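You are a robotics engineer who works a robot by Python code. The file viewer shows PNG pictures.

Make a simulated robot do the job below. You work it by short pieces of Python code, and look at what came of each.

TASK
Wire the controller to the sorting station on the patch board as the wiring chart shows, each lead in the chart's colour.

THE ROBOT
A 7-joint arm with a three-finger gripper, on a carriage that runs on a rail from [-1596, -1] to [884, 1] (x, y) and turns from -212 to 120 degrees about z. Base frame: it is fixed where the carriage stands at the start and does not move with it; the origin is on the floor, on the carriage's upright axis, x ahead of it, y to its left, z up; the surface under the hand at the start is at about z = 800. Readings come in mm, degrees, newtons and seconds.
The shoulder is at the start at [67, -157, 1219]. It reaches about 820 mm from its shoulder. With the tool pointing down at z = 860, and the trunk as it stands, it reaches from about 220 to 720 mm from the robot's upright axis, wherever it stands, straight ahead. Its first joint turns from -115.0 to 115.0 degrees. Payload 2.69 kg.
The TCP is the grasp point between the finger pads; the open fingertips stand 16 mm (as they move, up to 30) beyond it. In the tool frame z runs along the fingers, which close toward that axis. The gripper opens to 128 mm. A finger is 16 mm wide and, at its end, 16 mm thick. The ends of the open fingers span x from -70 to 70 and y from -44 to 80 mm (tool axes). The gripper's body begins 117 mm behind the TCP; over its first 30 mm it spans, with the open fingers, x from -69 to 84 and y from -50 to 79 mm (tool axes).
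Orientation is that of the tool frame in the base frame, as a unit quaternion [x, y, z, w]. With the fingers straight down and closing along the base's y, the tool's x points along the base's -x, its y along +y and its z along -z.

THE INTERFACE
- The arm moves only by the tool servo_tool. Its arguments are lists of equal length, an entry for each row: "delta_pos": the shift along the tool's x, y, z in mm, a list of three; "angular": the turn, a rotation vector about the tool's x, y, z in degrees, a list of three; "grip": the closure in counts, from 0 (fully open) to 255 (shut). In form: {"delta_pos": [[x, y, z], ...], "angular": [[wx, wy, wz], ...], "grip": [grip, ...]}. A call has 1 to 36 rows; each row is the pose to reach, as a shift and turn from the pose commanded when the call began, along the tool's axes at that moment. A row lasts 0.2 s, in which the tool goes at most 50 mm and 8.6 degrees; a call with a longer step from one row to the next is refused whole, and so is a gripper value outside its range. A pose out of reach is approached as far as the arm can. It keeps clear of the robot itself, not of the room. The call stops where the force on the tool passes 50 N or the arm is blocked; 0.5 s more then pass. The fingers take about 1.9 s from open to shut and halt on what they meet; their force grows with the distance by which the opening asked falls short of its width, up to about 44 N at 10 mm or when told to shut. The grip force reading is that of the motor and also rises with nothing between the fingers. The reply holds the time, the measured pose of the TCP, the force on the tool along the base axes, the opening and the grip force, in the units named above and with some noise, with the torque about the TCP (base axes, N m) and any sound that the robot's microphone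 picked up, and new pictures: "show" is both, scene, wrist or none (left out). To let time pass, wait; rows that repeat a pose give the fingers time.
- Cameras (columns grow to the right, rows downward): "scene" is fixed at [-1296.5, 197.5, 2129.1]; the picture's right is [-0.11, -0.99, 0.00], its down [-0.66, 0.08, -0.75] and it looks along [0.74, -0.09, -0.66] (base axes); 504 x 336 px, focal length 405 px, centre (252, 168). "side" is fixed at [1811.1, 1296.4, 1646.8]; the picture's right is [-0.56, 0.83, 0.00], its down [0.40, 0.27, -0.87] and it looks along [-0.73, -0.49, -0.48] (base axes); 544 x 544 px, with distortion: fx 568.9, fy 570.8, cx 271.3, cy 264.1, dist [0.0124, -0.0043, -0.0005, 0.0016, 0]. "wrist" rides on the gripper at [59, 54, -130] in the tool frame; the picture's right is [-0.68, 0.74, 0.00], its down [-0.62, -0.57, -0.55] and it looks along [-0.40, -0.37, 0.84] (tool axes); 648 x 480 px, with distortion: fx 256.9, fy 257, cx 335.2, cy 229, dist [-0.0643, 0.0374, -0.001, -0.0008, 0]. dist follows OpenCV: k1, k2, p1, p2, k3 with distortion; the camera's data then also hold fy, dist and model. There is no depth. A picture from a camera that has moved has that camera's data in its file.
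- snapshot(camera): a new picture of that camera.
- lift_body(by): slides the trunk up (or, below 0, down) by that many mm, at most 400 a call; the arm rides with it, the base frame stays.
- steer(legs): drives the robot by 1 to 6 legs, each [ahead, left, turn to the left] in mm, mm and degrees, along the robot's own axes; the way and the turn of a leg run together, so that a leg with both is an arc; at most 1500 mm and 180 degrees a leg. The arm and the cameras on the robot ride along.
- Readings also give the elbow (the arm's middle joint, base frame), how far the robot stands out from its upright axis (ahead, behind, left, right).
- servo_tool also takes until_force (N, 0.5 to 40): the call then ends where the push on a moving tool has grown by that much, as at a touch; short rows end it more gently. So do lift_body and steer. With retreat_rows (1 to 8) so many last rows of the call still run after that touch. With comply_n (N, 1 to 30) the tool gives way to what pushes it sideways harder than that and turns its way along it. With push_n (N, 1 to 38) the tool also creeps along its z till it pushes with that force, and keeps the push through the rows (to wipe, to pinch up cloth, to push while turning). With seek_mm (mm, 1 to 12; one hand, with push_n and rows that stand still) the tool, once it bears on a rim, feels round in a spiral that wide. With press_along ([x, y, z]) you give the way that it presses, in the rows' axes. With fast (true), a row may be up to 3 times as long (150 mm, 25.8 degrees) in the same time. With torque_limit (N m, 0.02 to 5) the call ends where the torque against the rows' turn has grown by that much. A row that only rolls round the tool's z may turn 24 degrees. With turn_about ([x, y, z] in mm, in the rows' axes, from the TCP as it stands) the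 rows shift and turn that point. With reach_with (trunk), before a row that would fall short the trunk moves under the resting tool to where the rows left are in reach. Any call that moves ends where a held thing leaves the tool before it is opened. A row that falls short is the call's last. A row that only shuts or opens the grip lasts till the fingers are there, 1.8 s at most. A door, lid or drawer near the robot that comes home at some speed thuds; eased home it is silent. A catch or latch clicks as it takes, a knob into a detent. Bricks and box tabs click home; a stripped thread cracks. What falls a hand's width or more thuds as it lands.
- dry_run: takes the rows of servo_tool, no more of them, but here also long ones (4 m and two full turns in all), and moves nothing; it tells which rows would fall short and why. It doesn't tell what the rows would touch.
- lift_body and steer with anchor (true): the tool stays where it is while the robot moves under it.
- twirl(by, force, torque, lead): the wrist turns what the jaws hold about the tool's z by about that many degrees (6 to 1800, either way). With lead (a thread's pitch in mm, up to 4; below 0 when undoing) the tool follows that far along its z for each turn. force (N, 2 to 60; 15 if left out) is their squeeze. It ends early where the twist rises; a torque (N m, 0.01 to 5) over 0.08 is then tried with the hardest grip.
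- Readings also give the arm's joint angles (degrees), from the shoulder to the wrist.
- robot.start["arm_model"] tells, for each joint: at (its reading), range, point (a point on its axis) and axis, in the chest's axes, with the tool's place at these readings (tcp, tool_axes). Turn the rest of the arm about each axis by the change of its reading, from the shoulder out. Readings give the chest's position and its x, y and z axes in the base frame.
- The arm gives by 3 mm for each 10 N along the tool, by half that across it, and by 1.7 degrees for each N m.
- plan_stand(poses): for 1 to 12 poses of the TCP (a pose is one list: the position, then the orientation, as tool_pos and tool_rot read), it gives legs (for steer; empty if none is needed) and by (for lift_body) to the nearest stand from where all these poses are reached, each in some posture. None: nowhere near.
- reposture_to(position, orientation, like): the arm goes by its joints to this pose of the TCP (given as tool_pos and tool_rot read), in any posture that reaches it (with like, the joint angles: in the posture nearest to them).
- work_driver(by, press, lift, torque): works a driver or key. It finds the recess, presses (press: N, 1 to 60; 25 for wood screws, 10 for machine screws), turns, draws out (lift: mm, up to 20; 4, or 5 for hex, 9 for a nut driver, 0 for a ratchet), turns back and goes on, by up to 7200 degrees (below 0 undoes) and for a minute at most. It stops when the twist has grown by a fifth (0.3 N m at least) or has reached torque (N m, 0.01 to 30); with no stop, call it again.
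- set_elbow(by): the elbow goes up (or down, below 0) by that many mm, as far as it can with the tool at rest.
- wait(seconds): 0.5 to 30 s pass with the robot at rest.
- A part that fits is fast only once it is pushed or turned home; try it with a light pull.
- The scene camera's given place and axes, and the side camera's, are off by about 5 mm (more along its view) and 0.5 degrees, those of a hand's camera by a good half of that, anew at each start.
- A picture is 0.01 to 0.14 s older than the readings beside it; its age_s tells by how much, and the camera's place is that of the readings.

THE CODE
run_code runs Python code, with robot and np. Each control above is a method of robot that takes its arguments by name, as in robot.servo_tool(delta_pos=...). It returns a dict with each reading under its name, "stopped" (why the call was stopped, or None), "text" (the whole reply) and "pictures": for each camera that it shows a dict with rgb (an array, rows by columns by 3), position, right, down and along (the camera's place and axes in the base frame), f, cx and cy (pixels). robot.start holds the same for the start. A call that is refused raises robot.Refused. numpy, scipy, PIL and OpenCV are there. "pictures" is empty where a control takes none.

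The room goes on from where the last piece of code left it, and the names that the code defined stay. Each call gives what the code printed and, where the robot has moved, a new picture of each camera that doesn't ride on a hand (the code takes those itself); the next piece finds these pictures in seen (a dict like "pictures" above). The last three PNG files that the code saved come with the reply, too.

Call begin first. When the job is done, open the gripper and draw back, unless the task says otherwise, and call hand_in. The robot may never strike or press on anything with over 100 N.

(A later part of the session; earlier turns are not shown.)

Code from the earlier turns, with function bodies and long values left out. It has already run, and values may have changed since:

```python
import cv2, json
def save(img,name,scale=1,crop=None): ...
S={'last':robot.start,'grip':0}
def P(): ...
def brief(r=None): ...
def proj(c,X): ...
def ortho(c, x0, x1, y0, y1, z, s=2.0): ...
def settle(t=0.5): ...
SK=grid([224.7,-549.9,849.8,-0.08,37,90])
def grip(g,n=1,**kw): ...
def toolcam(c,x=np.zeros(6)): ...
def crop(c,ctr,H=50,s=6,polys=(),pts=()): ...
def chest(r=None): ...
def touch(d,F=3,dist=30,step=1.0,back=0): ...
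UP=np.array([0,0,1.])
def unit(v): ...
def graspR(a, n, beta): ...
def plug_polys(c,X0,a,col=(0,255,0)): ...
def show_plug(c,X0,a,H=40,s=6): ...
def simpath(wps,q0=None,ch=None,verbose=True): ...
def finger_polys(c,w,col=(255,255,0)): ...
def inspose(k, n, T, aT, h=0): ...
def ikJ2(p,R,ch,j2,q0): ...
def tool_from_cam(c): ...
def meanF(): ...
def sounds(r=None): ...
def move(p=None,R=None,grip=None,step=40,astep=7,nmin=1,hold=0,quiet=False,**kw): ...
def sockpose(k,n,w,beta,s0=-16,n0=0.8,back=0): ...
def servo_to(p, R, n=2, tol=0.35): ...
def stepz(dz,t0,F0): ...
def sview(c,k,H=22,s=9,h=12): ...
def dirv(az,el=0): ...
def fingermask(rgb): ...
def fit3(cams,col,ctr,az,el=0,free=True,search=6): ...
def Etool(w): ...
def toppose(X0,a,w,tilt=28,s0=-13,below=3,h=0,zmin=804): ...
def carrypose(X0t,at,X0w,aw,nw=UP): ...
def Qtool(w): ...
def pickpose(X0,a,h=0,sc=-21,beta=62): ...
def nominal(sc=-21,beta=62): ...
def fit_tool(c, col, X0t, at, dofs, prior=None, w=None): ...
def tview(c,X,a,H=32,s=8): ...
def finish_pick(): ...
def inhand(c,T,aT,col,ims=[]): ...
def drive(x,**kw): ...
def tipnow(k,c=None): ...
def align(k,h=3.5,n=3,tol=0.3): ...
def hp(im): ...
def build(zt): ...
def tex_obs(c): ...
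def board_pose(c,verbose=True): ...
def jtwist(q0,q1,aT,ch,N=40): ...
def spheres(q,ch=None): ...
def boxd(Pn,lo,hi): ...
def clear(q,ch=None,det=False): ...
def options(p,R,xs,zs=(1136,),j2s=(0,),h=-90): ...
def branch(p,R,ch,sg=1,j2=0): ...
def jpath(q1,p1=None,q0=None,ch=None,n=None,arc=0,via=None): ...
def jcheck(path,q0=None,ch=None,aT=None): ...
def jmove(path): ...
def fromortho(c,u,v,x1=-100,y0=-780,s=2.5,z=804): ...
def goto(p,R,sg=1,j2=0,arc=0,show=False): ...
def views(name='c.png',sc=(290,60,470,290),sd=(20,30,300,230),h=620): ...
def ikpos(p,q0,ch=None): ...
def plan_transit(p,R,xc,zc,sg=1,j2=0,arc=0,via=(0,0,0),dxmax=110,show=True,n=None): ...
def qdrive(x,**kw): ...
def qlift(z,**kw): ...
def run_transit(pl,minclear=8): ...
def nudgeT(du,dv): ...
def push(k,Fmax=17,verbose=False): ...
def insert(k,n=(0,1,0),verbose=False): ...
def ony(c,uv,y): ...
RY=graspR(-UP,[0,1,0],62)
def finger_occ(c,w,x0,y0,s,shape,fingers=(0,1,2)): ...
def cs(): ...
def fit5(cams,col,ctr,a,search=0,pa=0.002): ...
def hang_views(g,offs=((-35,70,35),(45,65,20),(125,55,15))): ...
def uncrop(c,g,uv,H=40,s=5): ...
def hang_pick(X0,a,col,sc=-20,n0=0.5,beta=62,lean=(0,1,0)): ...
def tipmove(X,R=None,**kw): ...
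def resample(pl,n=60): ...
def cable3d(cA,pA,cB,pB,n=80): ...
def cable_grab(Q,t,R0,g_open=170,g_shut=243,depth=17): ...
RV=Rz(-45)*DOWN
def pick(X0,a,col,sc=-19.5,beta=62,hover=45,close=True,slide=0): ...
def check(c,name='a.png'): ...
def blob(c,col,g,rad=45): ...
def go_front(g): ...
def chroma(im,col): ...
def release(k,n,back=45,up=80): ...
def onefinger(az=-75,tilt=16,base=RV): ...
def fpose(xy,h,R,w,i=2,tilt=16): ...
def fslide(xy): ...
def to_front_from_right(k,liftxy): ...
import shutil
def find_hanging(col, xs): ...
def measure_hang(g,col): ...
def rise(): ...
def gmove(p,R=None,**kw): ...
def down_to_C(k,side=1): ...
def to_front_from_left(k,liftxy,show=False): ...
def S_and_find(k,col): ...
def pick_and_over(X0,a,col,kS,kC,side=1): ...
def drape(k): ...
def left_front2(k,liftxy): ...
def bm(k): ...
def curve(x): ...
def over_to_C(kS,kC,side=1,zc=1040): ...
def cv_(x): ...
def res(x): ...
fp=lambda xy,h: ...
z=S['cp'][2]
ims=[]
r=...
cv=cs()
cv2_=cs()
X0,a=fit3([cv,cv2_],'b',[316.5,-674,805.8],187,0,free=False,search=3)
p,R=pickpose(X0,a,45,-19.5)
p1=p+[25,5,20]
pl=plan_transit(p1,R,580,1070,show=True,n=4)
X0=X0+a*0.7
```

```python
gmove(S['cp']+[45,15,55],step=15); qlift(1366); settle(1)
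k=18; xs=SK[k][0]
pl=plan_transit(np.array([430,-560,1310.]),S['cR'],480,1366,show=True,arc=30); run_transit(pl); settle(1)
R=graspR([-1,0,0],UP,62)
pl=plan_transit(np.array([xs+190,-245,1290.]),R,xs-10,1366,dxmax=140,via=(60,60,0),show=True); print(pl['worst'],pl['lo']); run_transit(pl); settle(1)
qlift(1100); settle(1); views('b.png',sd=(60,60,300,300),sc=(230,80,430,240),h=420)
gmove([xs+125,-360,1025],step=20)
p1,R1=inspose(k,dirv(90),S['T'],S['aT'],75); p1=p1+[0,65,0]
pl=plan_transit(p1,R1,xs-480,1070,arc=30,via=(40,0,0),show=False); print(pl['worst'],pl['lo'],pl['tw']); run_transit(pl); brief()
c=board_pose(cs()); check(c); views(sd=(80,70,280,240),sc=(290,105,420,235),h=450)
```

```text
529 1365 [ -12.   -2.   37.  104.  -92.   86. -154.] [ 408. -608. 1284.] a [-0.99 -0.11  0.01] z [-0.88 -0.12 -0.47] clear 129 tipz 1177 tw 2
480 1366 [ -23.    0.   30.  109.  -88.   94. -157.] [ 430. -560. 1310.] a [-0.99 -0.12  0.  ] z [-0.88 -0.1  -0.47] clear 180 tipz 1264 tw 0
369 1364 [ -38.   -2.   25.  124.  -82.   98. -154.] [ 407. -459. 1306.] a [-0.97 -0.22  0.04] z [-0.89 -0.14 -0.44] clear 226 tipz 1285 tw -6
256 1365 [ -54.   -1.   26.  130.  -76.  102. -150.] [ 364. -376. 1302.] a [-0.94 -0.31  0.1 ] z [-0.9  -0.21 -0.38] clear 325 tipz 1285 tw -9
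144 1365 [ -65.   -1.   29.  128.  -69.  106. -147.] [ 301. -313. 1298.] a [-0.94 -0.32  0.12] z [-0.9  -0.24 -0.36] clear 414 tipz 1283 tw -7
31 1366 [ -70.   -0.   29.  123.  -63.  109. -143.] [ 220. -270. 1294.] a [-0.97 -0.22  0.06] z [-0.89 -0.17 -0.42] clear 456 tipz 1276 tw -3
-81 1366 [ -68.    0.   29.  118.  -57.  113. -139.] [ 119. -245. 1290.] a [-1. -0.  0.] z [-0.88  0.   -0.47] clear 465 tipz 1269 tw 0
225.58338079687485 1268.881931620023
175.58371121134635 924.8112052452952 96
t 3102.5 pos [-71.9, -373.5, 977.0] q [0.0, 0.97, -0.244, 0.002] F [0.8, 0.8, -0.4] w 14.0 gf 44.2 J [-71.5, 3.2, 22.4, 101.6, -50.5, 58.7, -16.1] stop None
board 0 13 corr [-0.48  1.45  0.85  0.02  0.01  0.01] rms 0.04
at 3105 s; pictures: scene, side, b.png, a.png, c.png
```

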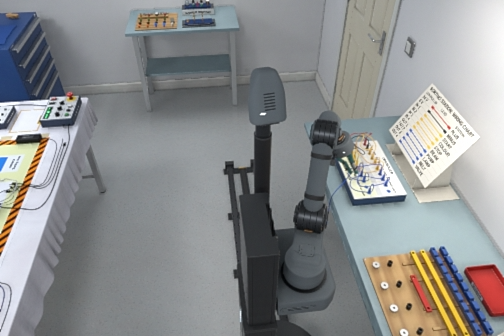

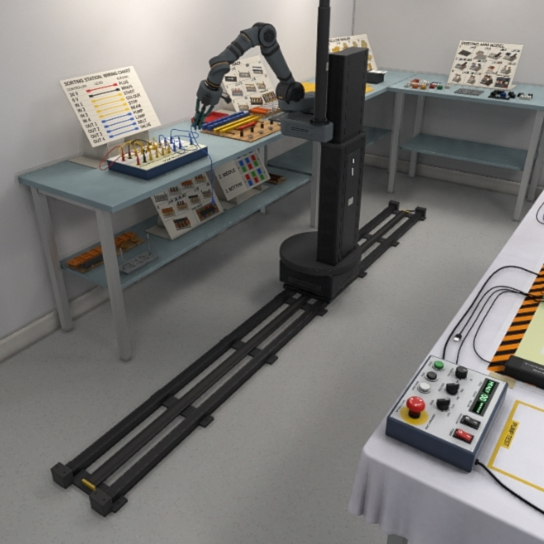

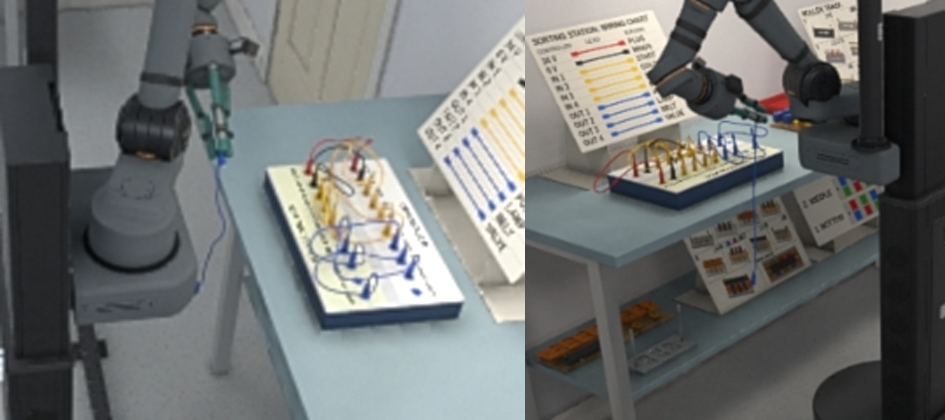

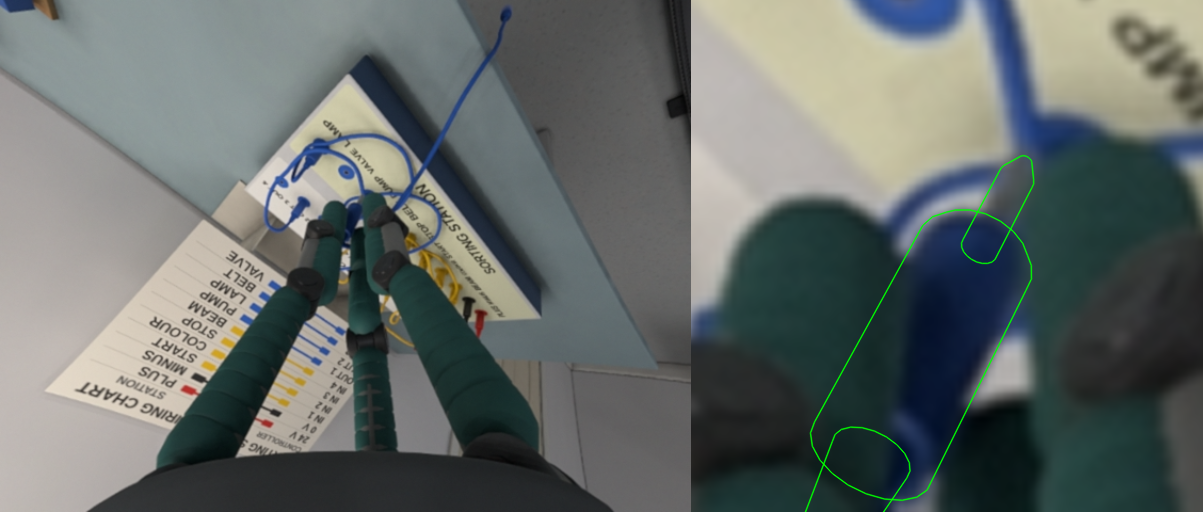

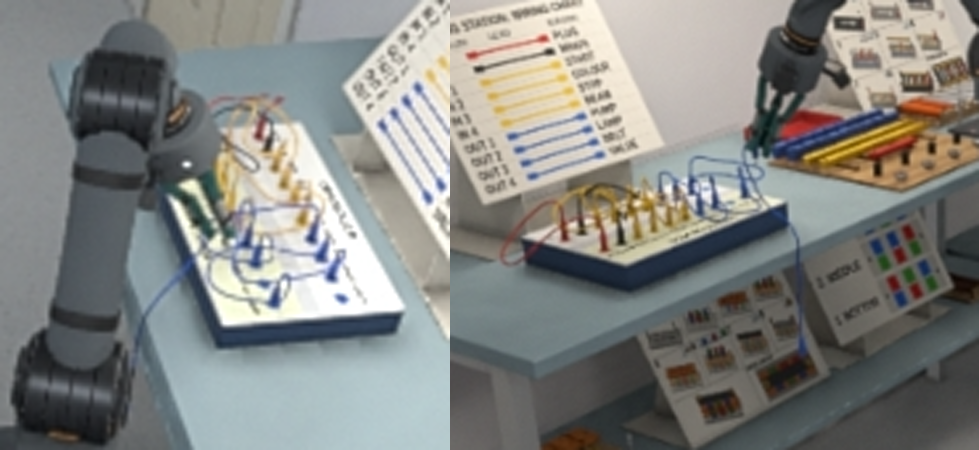

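```python
nudgeT(0,-0.5)
p1,R1=inspose(18,dirv(90),S['T'],S['aT'],70); gmove(p1+[0,3,0],R1,step=12,until_force=4)
p1,R1=inspose(18,dirv(90),S['T'],S['aT'],16); gmove(p1,R1,step=12,until_force=4)
c=align(18,h=4.5); brief()
save(np.hstack([cv2.resize(c['rgb'],(691,512)),crop(c,(335,190),32,8,plug_polys(toolcam(c),S['T']-13*S['aT'],S['aT']),[(proj(c,SK[18])[0],(255,255,0))])]),'a.png')
views(sd=(120,90,260,230),sc=(320,135,420,225),h=450)
```

```text
T [ 0.    5.58 56.43]
aligned [ 0.52 -0.18  4.73] nb 16
t 3121.8 pos [-71.2, -439.1, 906.7] q [0.0, 0.97, -0.244, 0.002] F [-0.4, -0.1, -0.5] w 14.0 gf 43.9 J [-66.1, 4.6, 34.1, 100.1, -52.9, 45.3, -9.3] stop None
at 3123 s; pictures: scene, side, a.png, c.png
```

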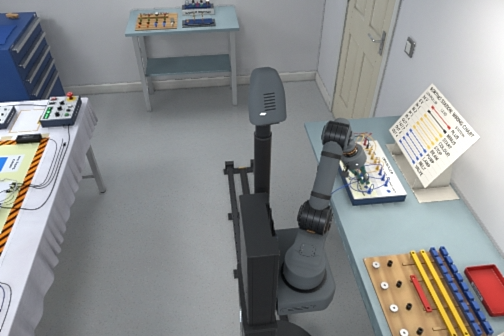

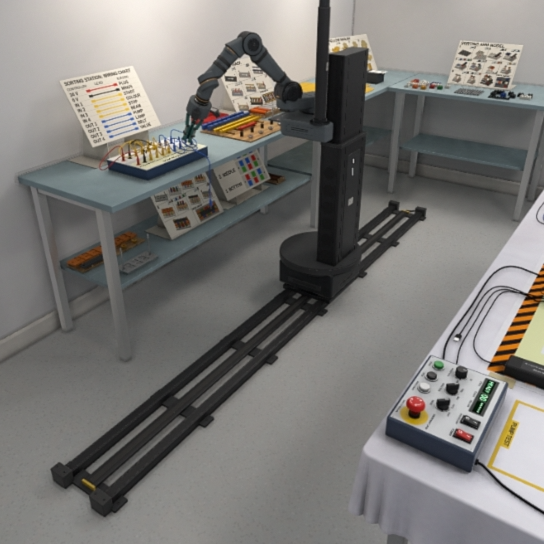

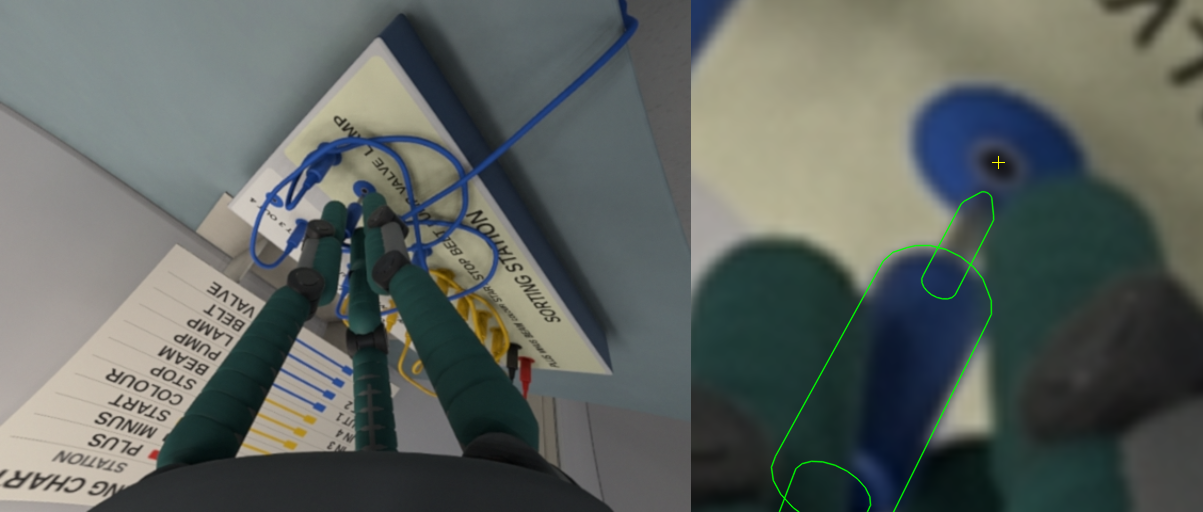

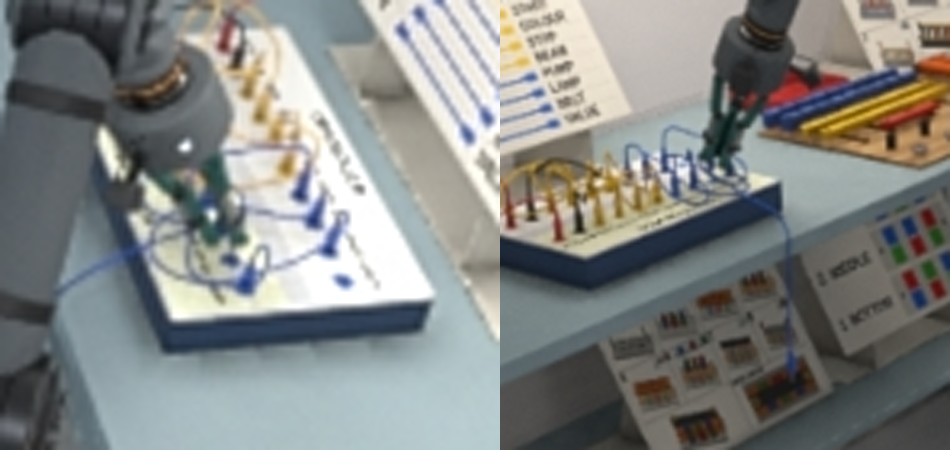

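```python
res=insert(18); print(res,S.get('rel')); shutil.copy('a.png','b.png'); brief()
c=cs(); save(c['rgb'],'a.png'); views(sd=(120,90,260,230),sc=(320,135,420,225),h=450)
```

```text
aligned [ 0.28 -0.12  3.95] nb 16
[  0.5  -0.7 -12.5] F[-0.5  0.8  9. ] ['heard: snap']
[  0.6  -0.9 -14.1] F[-0.6 -0.6  9.6] 
[  0.4  -0.7 -14. ] F[-0.8 -0.3 12.7] 
[  0.4  -0.8 -14. ] F[-1.4  0.9 16.7] 
[  0.5  -1.  -14. ] F[-0.4  0.2 19.9] 
result stop snap True w 14.0
rest [ 1.71 -1.39  3.85]
('stop', True) True
t 3194.1 pos [-72.3, -392.7, 966.8] q [0.001, 0.97, -0.244, 0.002] F [0.2, 0.7, 0.2] w 22.9 gf 0.0 J [-68.2, 1.4, 24.5, 100.7, -50.5, 56.8, -15.8] stop None
at 3195 s; pictures: scene, side, b.png, a.png, c.png
```

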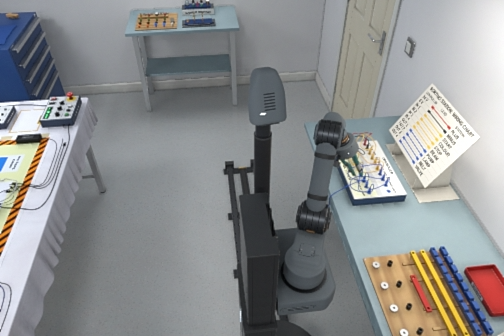

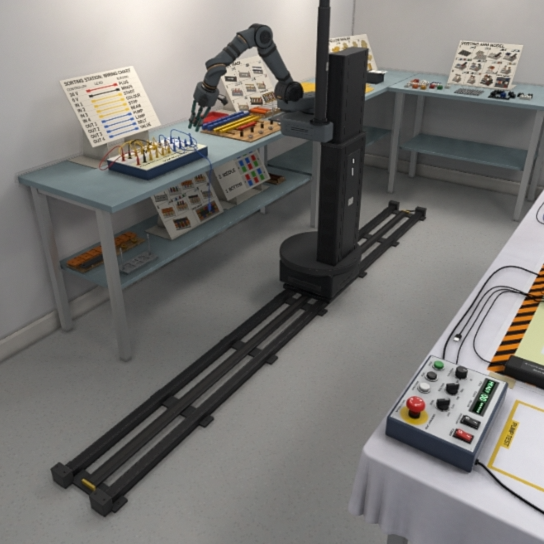

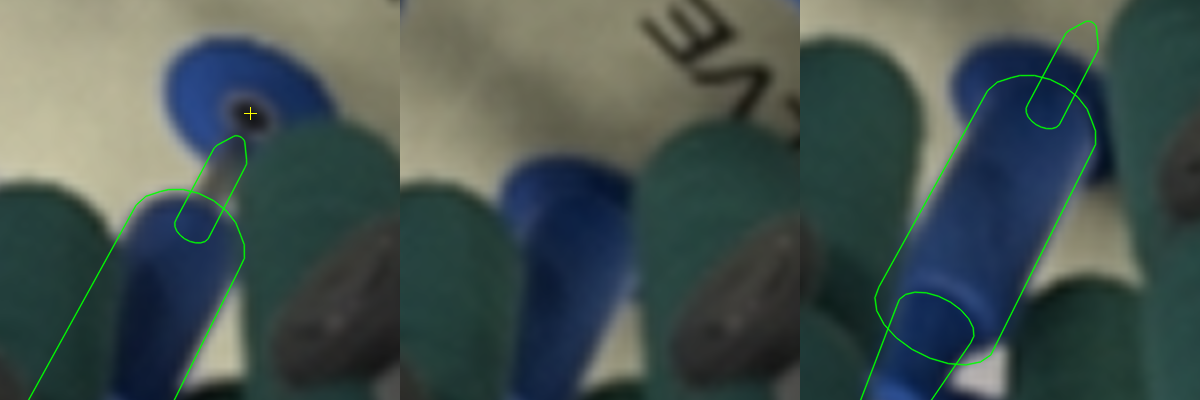

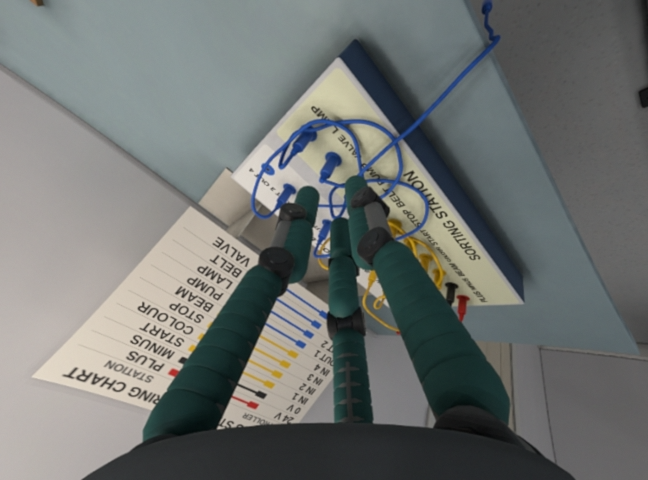

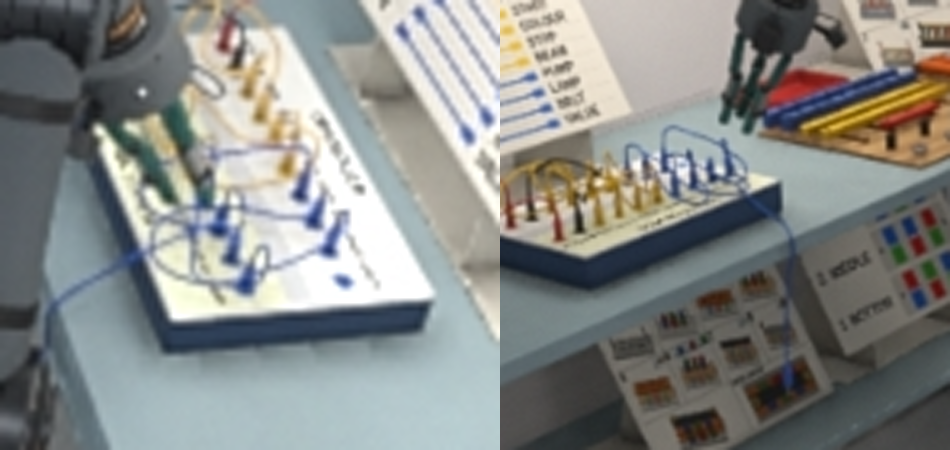

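```python
g=find_hanging('b',SK[18][0])
if g is not None: X0,a=measure_hang(g,'b'); print(X0,a)
brief()
```

```text
hanging (np.float64(0.18893462049724585), array([ -48.36, -315.54,  597.92]))
fit5 ctr [ -46.82 -317.25  594.27] a [-0.02  0.02 -1.  ] cost 126.6
[ -47.04 -317.03  581.27] [-0.02  0.02 -1.  ]
t 3214.3 pos [76.5, -252.6, 637.9] q [0.001, 0.971, -0.241, 0.001] F [-0.8, 0.6, -0.9] w 68.0 gf 0.1 J [-81.3, -4.1, 67.1, 72.8, -54.8, 53.1, 12.1] stop None
at 3214 s; pictures: scene, side, a.png
```

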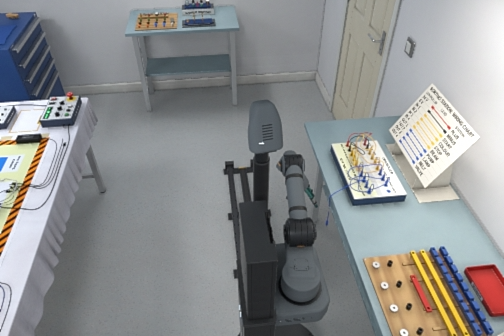

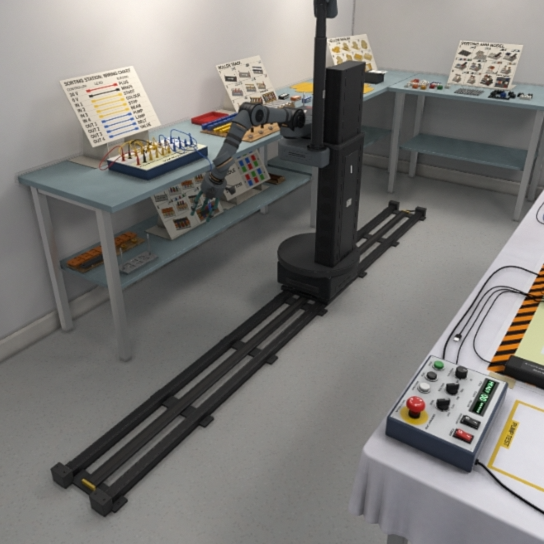

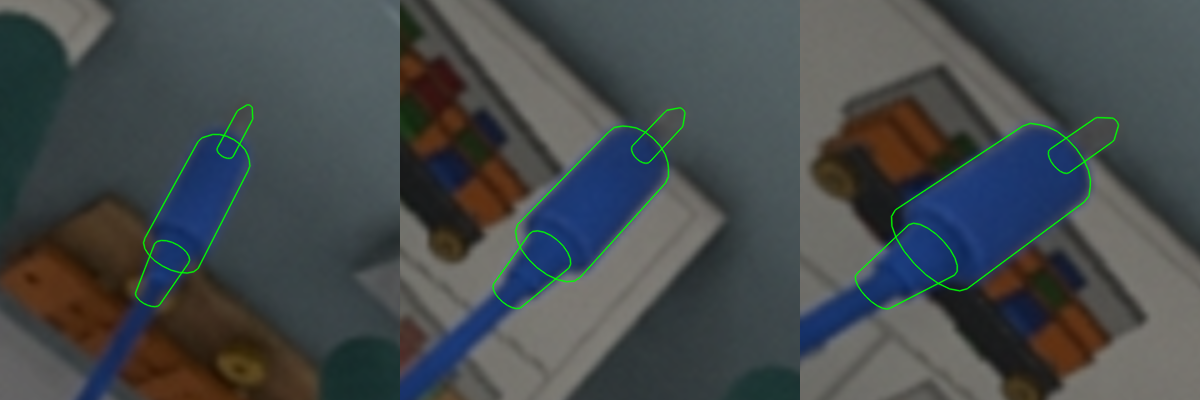

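```python
a2=unit(a+np.array([0,0,-1.])); Xp=X0-13*a+13*a2; R=graspR(a2,(0,1,0),62); p=Xp-19.5*a2-R.apply(Qtool(14))
q=branch(p,R,chest(),1,0); cl=clear(q,chest(),True); print(q,cl)
if min(cl.values())>10:
    pick_and_over(X0,a,'b',18,9); brief()
```

```text
[-77, 0, 57, 111, -87, 32, 56] {'table': np.float64(32.292282473584734), 'wood': np.float64(190.23307070278602), 'board': np.float64(107.654427413126), 'chart': np.float64(412.4372021255152), 'stand': np.float64(401.6269106015877), 'wall': np.float64(569.3208825612201)}
pose err [-0.77  0.21 -0.76]
w 14.1 44.2
in hand: along, n, pitch/2 [0.89 0.48 0.36] 15.3
T [ 0.    7.77 55.05] beta 62.72735813131195
over True
board 1 17 corr [-0.22  1.12 -0.72 -0.02 -0.03  0.02] rms 0.03
t 3256.2 pos [-126.4, -569.6, 1038.4] q [-0.001, 0.97, -0.242, 0.0] F [-0.8, 0.2, -0.4] w 14.1 gf 44.4 J [-53.6, 4.7, 35.6, 62.1, -44.5, 76.5, -56.0] stop None
at 3258 s; pictures: scene, side, b.png, a.png, c.png
```

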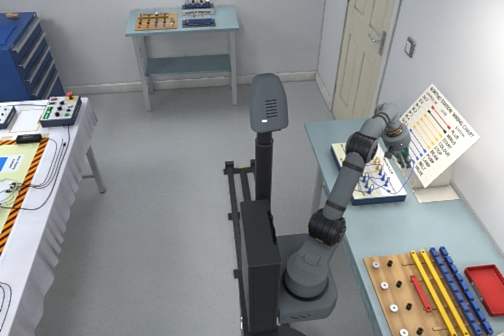

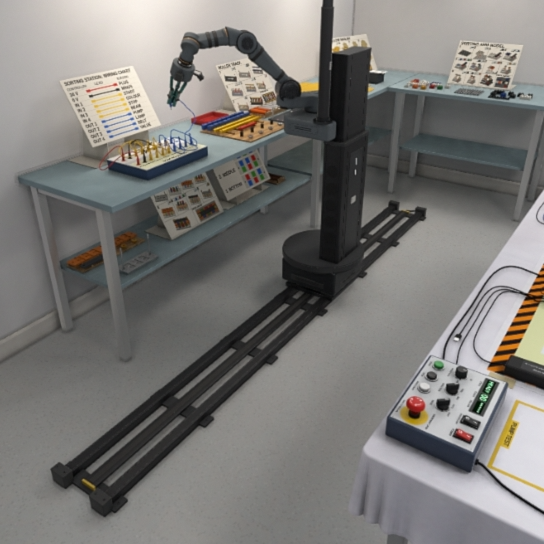

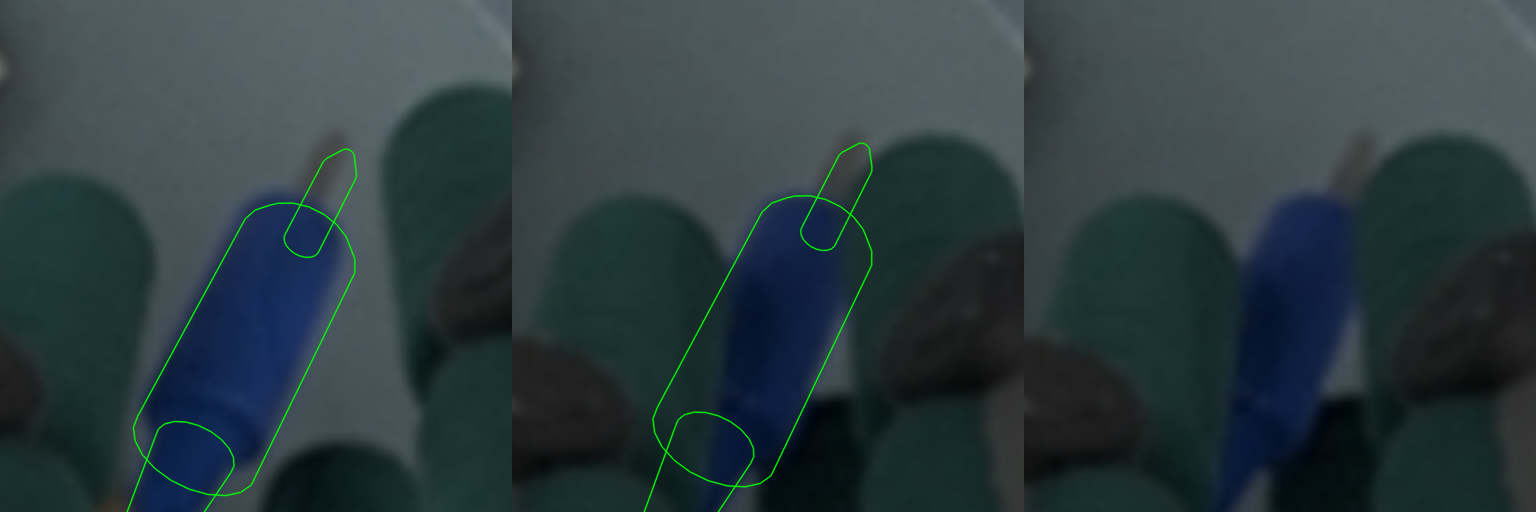

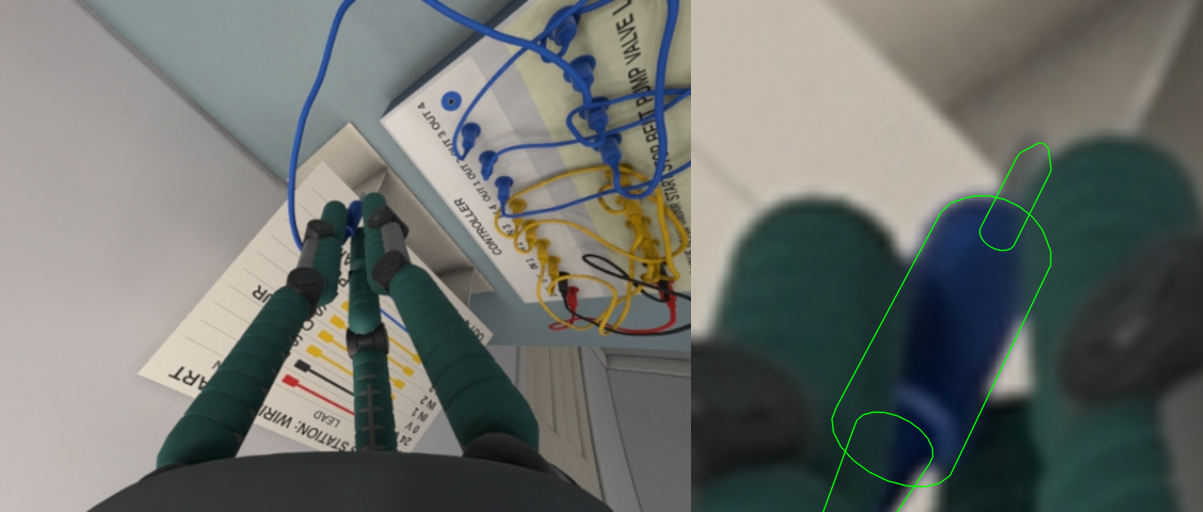

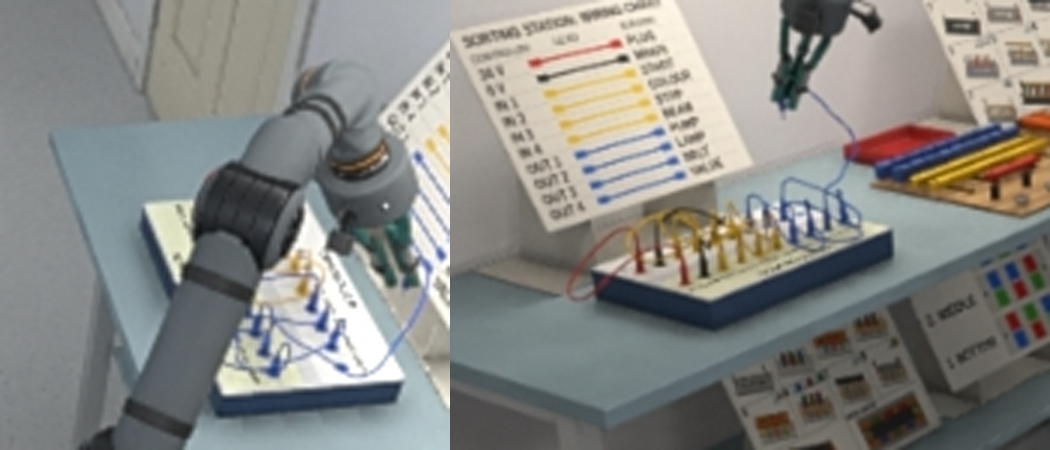

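```python
nudgeT(-0.8,-0.8)
if down_to_C(9):
    c=align(9,h=4.5); brief()
    save(np.hstack([cv2.resize(c['rgb'],(691,512)),crop(c,(335,190),32,8,plug_polys(toolcam(c),S['T']-13*S['aT'],S['aT']),[(proj(c,SK[9])[0],(255,255,0))])]),'a.png')
views(sd=(120,90,260,210),sc=(330,135,430,225),h=450)
```

```text
T [ 0.    6.99 57.96]
aligned [-0.11  0.07  5.23] nb 4
t 3272.1 pos [-107.8, -530.0, 909.3] q [0.0, 0.971, -0.238, 0.0] F [0.4, 0.5, -0.5] w 14.1 gf 43.8 J [-58.5, 6.0, 40.7, 85.1, -46.2, 48.5, -27.1] stop None
at 3274 s; pictures: scene, side, a.png, c.png
```

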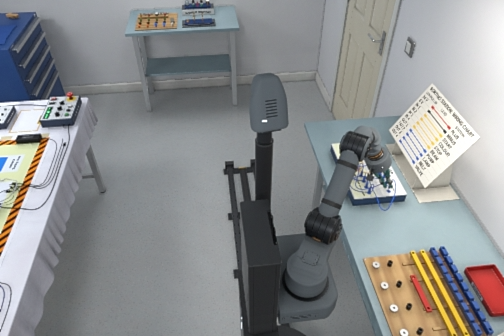

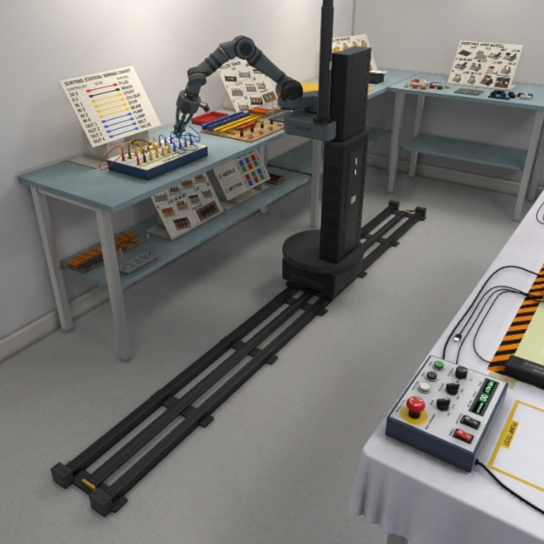

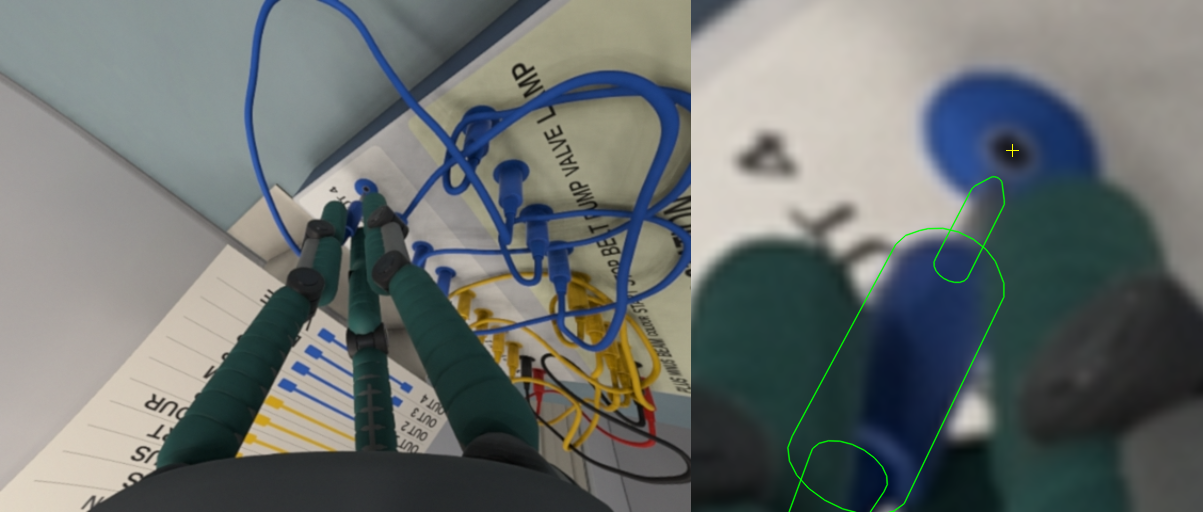

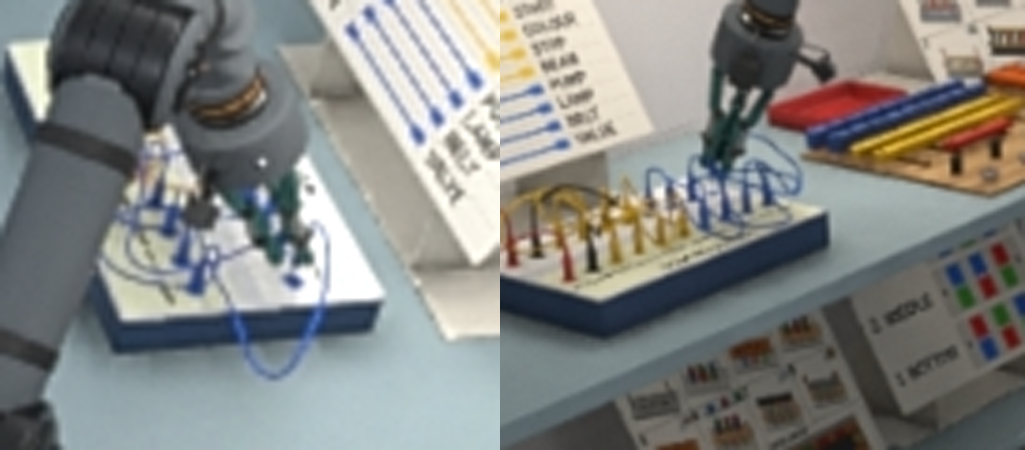

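```python
print(insert(9,verbose=True)); brief()
c=cs(); save(c['rgb'],'b.png'); views('c.png',sd=(120,90,260,210),sc=(330,135,430,225),h=450)
```

```text
aligned [-0.17  0.1   3.83] nb 4
[-0.3  0.2  2.1] F[0.5 0.2 0.2] 
[-0.6  0.1  0.5] F[0.5 0.3 0. ] 
[-0.6  0.1 -0.7] F[-0.   0.2  0.3] 
[-0.5 -0.9 -2. ] F[ 0.6 -0.   0.5] 
[-0.6 -0.8 -2. ] F[ 1.4 -1.2  3.1] 
[ 0.1 -1.5 -4.3] F[ 1.5 -2.3  2.2] 
[ 0.  -1.5 -5.5] F[ 0.7 -0.8  3.9] 
[ 0.2 -1.5 -8.3] F[ 0.8 -1.   3.2] 
[ 0.1 -1.4 -8.9] F[ 1.  -0.5  4.8] 
[ 0.  -1.4 -9.5] F[-0.6 -0.2  7.5] 
[  0.   -1.5 -10. ] F[0.1 0.8 9.5] 
[  0.1  -1.5 -10.7] F[-0.3  0.4 11.9] 
[  0.1  -1.6 -14.4] F[-0.9  1.   9.3] ['heard: snap']
[  0.1  -1.7 -14.8] F[-0.8  0.1 11.7] 
[  0.1  -1.7 -15.1] F[-0.5 -0.4 15.3] 
[  0.1  -1.8 -15.1] F[-1.1  0.3 18.2] 
result stop snap True w 14.1
rest [ 0.51 -1.3   6.2 ]
('stop', True)
t 3332.2 pos [-110.2, -484.7, 969.1] q [-0.002, 0.972, -0.236, 0.001] F [-0.6, -0.5, -0.4] w 22.8 gf 0.1 J [-60.1, 3.2, 30.9, 88.0, -45.9, 57.9, -31.1] stop None
at 3333 s; pictures: scene, side, a.png, b.png, c.png
```

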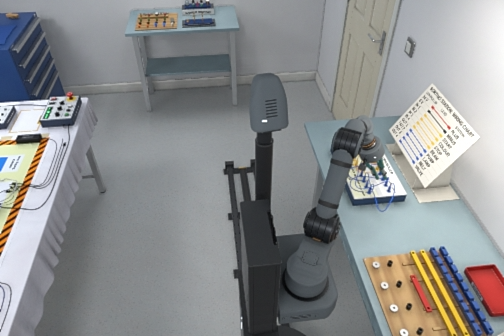

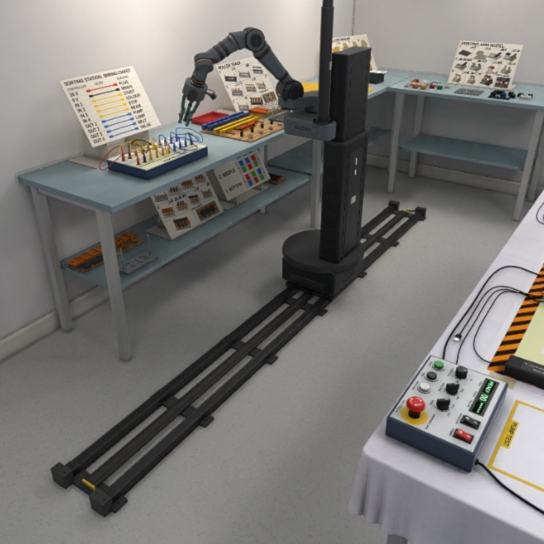

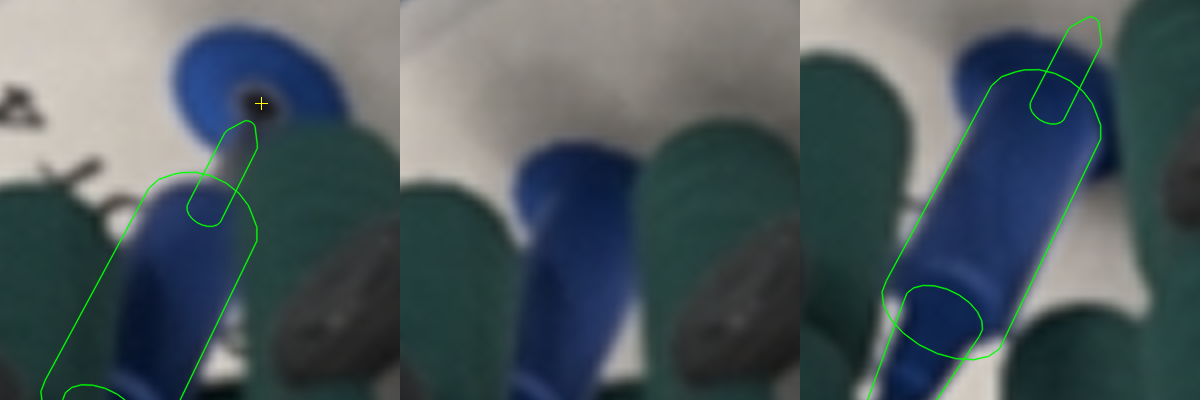

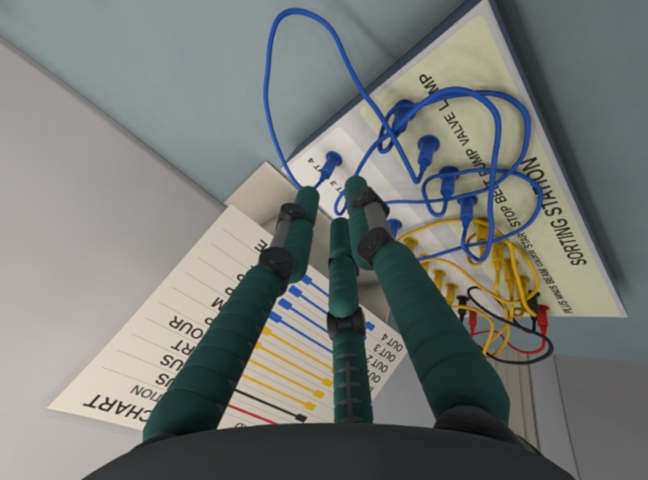

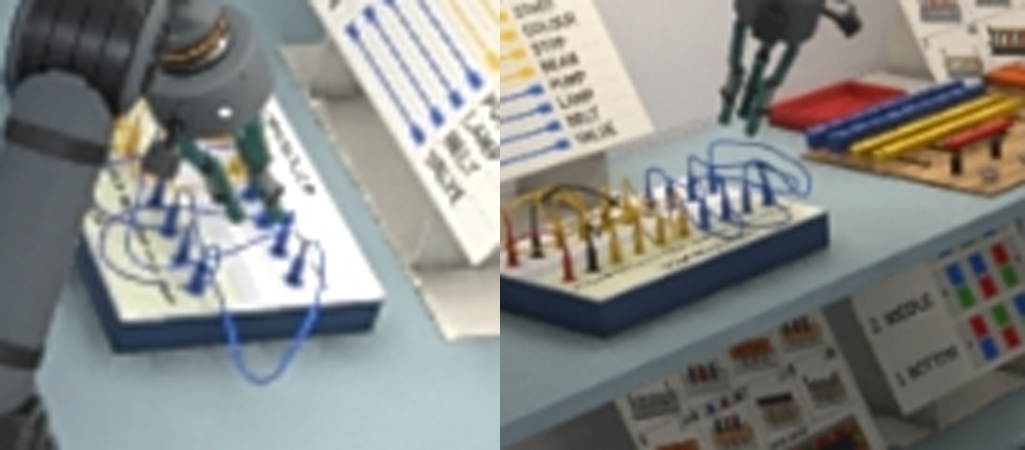

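```python
r=move(S['cp']+[0,20,70],step=12,until_force=3); print(r.get('bad'))
FV=[]
move([-80,-350,1030],RY)
for x in (-80,-5,70,145,220,295):
    qdrive(x-470)
    for y,z in ((-330,975),(-420,1025)) if len(FV)%4==0 else ((-420,1025),(-330,975)):
        move([x,y,z],RY,until_force=3); settle(); FV.append(board_pose(cs(),False))
print([k.get('nb') for k in FV])
def bestviews(j,n=2):
    sc=[]
    for i,k in enumerate(FV):
        u=proj(k,SK[j]+[0,0,15])[0]; D=np.linalg.norm(np.array(k['position'])-SK[j])
        ok=(20<u[0]<628) and (25<u[1]<455) and not (265<u[0]<400 and u[1]>165) and not (u[1]>290 and 160<u[0]<500)
        if ok: sc.append((D,i))
    return [i for D,i in sorted(sc)[:n]]
NM='24V 0V IN1 IN2 IN3 IN4 OUT1 OUT2 OUT3 OUT4 PLUS MINUS BEAM COLOUR START STOP BELT PUMP VALVE LAMP'.split()
def tile(j,i):
    k=FV[i]; D=np.linalg.norm(np.array(k['position'])-SK[j]); H=257/D*28
    im=crop(k,proj(k,SK[j]+[0,0,18])[0],H,150/H,plug_polys(k,SK[j],-UP)); im=cv2.resize(im,(300,300)); cv2.putText(im,NM[j],(4,20),0,0.7,(255,0,255),2); return im
for nm,js in (('a.png',range(10)),('b.png',range(10,20))):
    rows=[]
    for half in (list(js)[:5],list(js)[5:]):
        for n in (0,1): rows.append(np.hstack([tile(j,bestviews(j)[min(n,len(bestviews(j))-1)]) for j in half]))
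    save(np.vstack(rows),nm)
```

```text
None
[4, 14, 20, 5, 11, 24, 22, 19, 20, 10, 5, 10]
at 3391 s; pictures: scene, side, a.png, b.png
```

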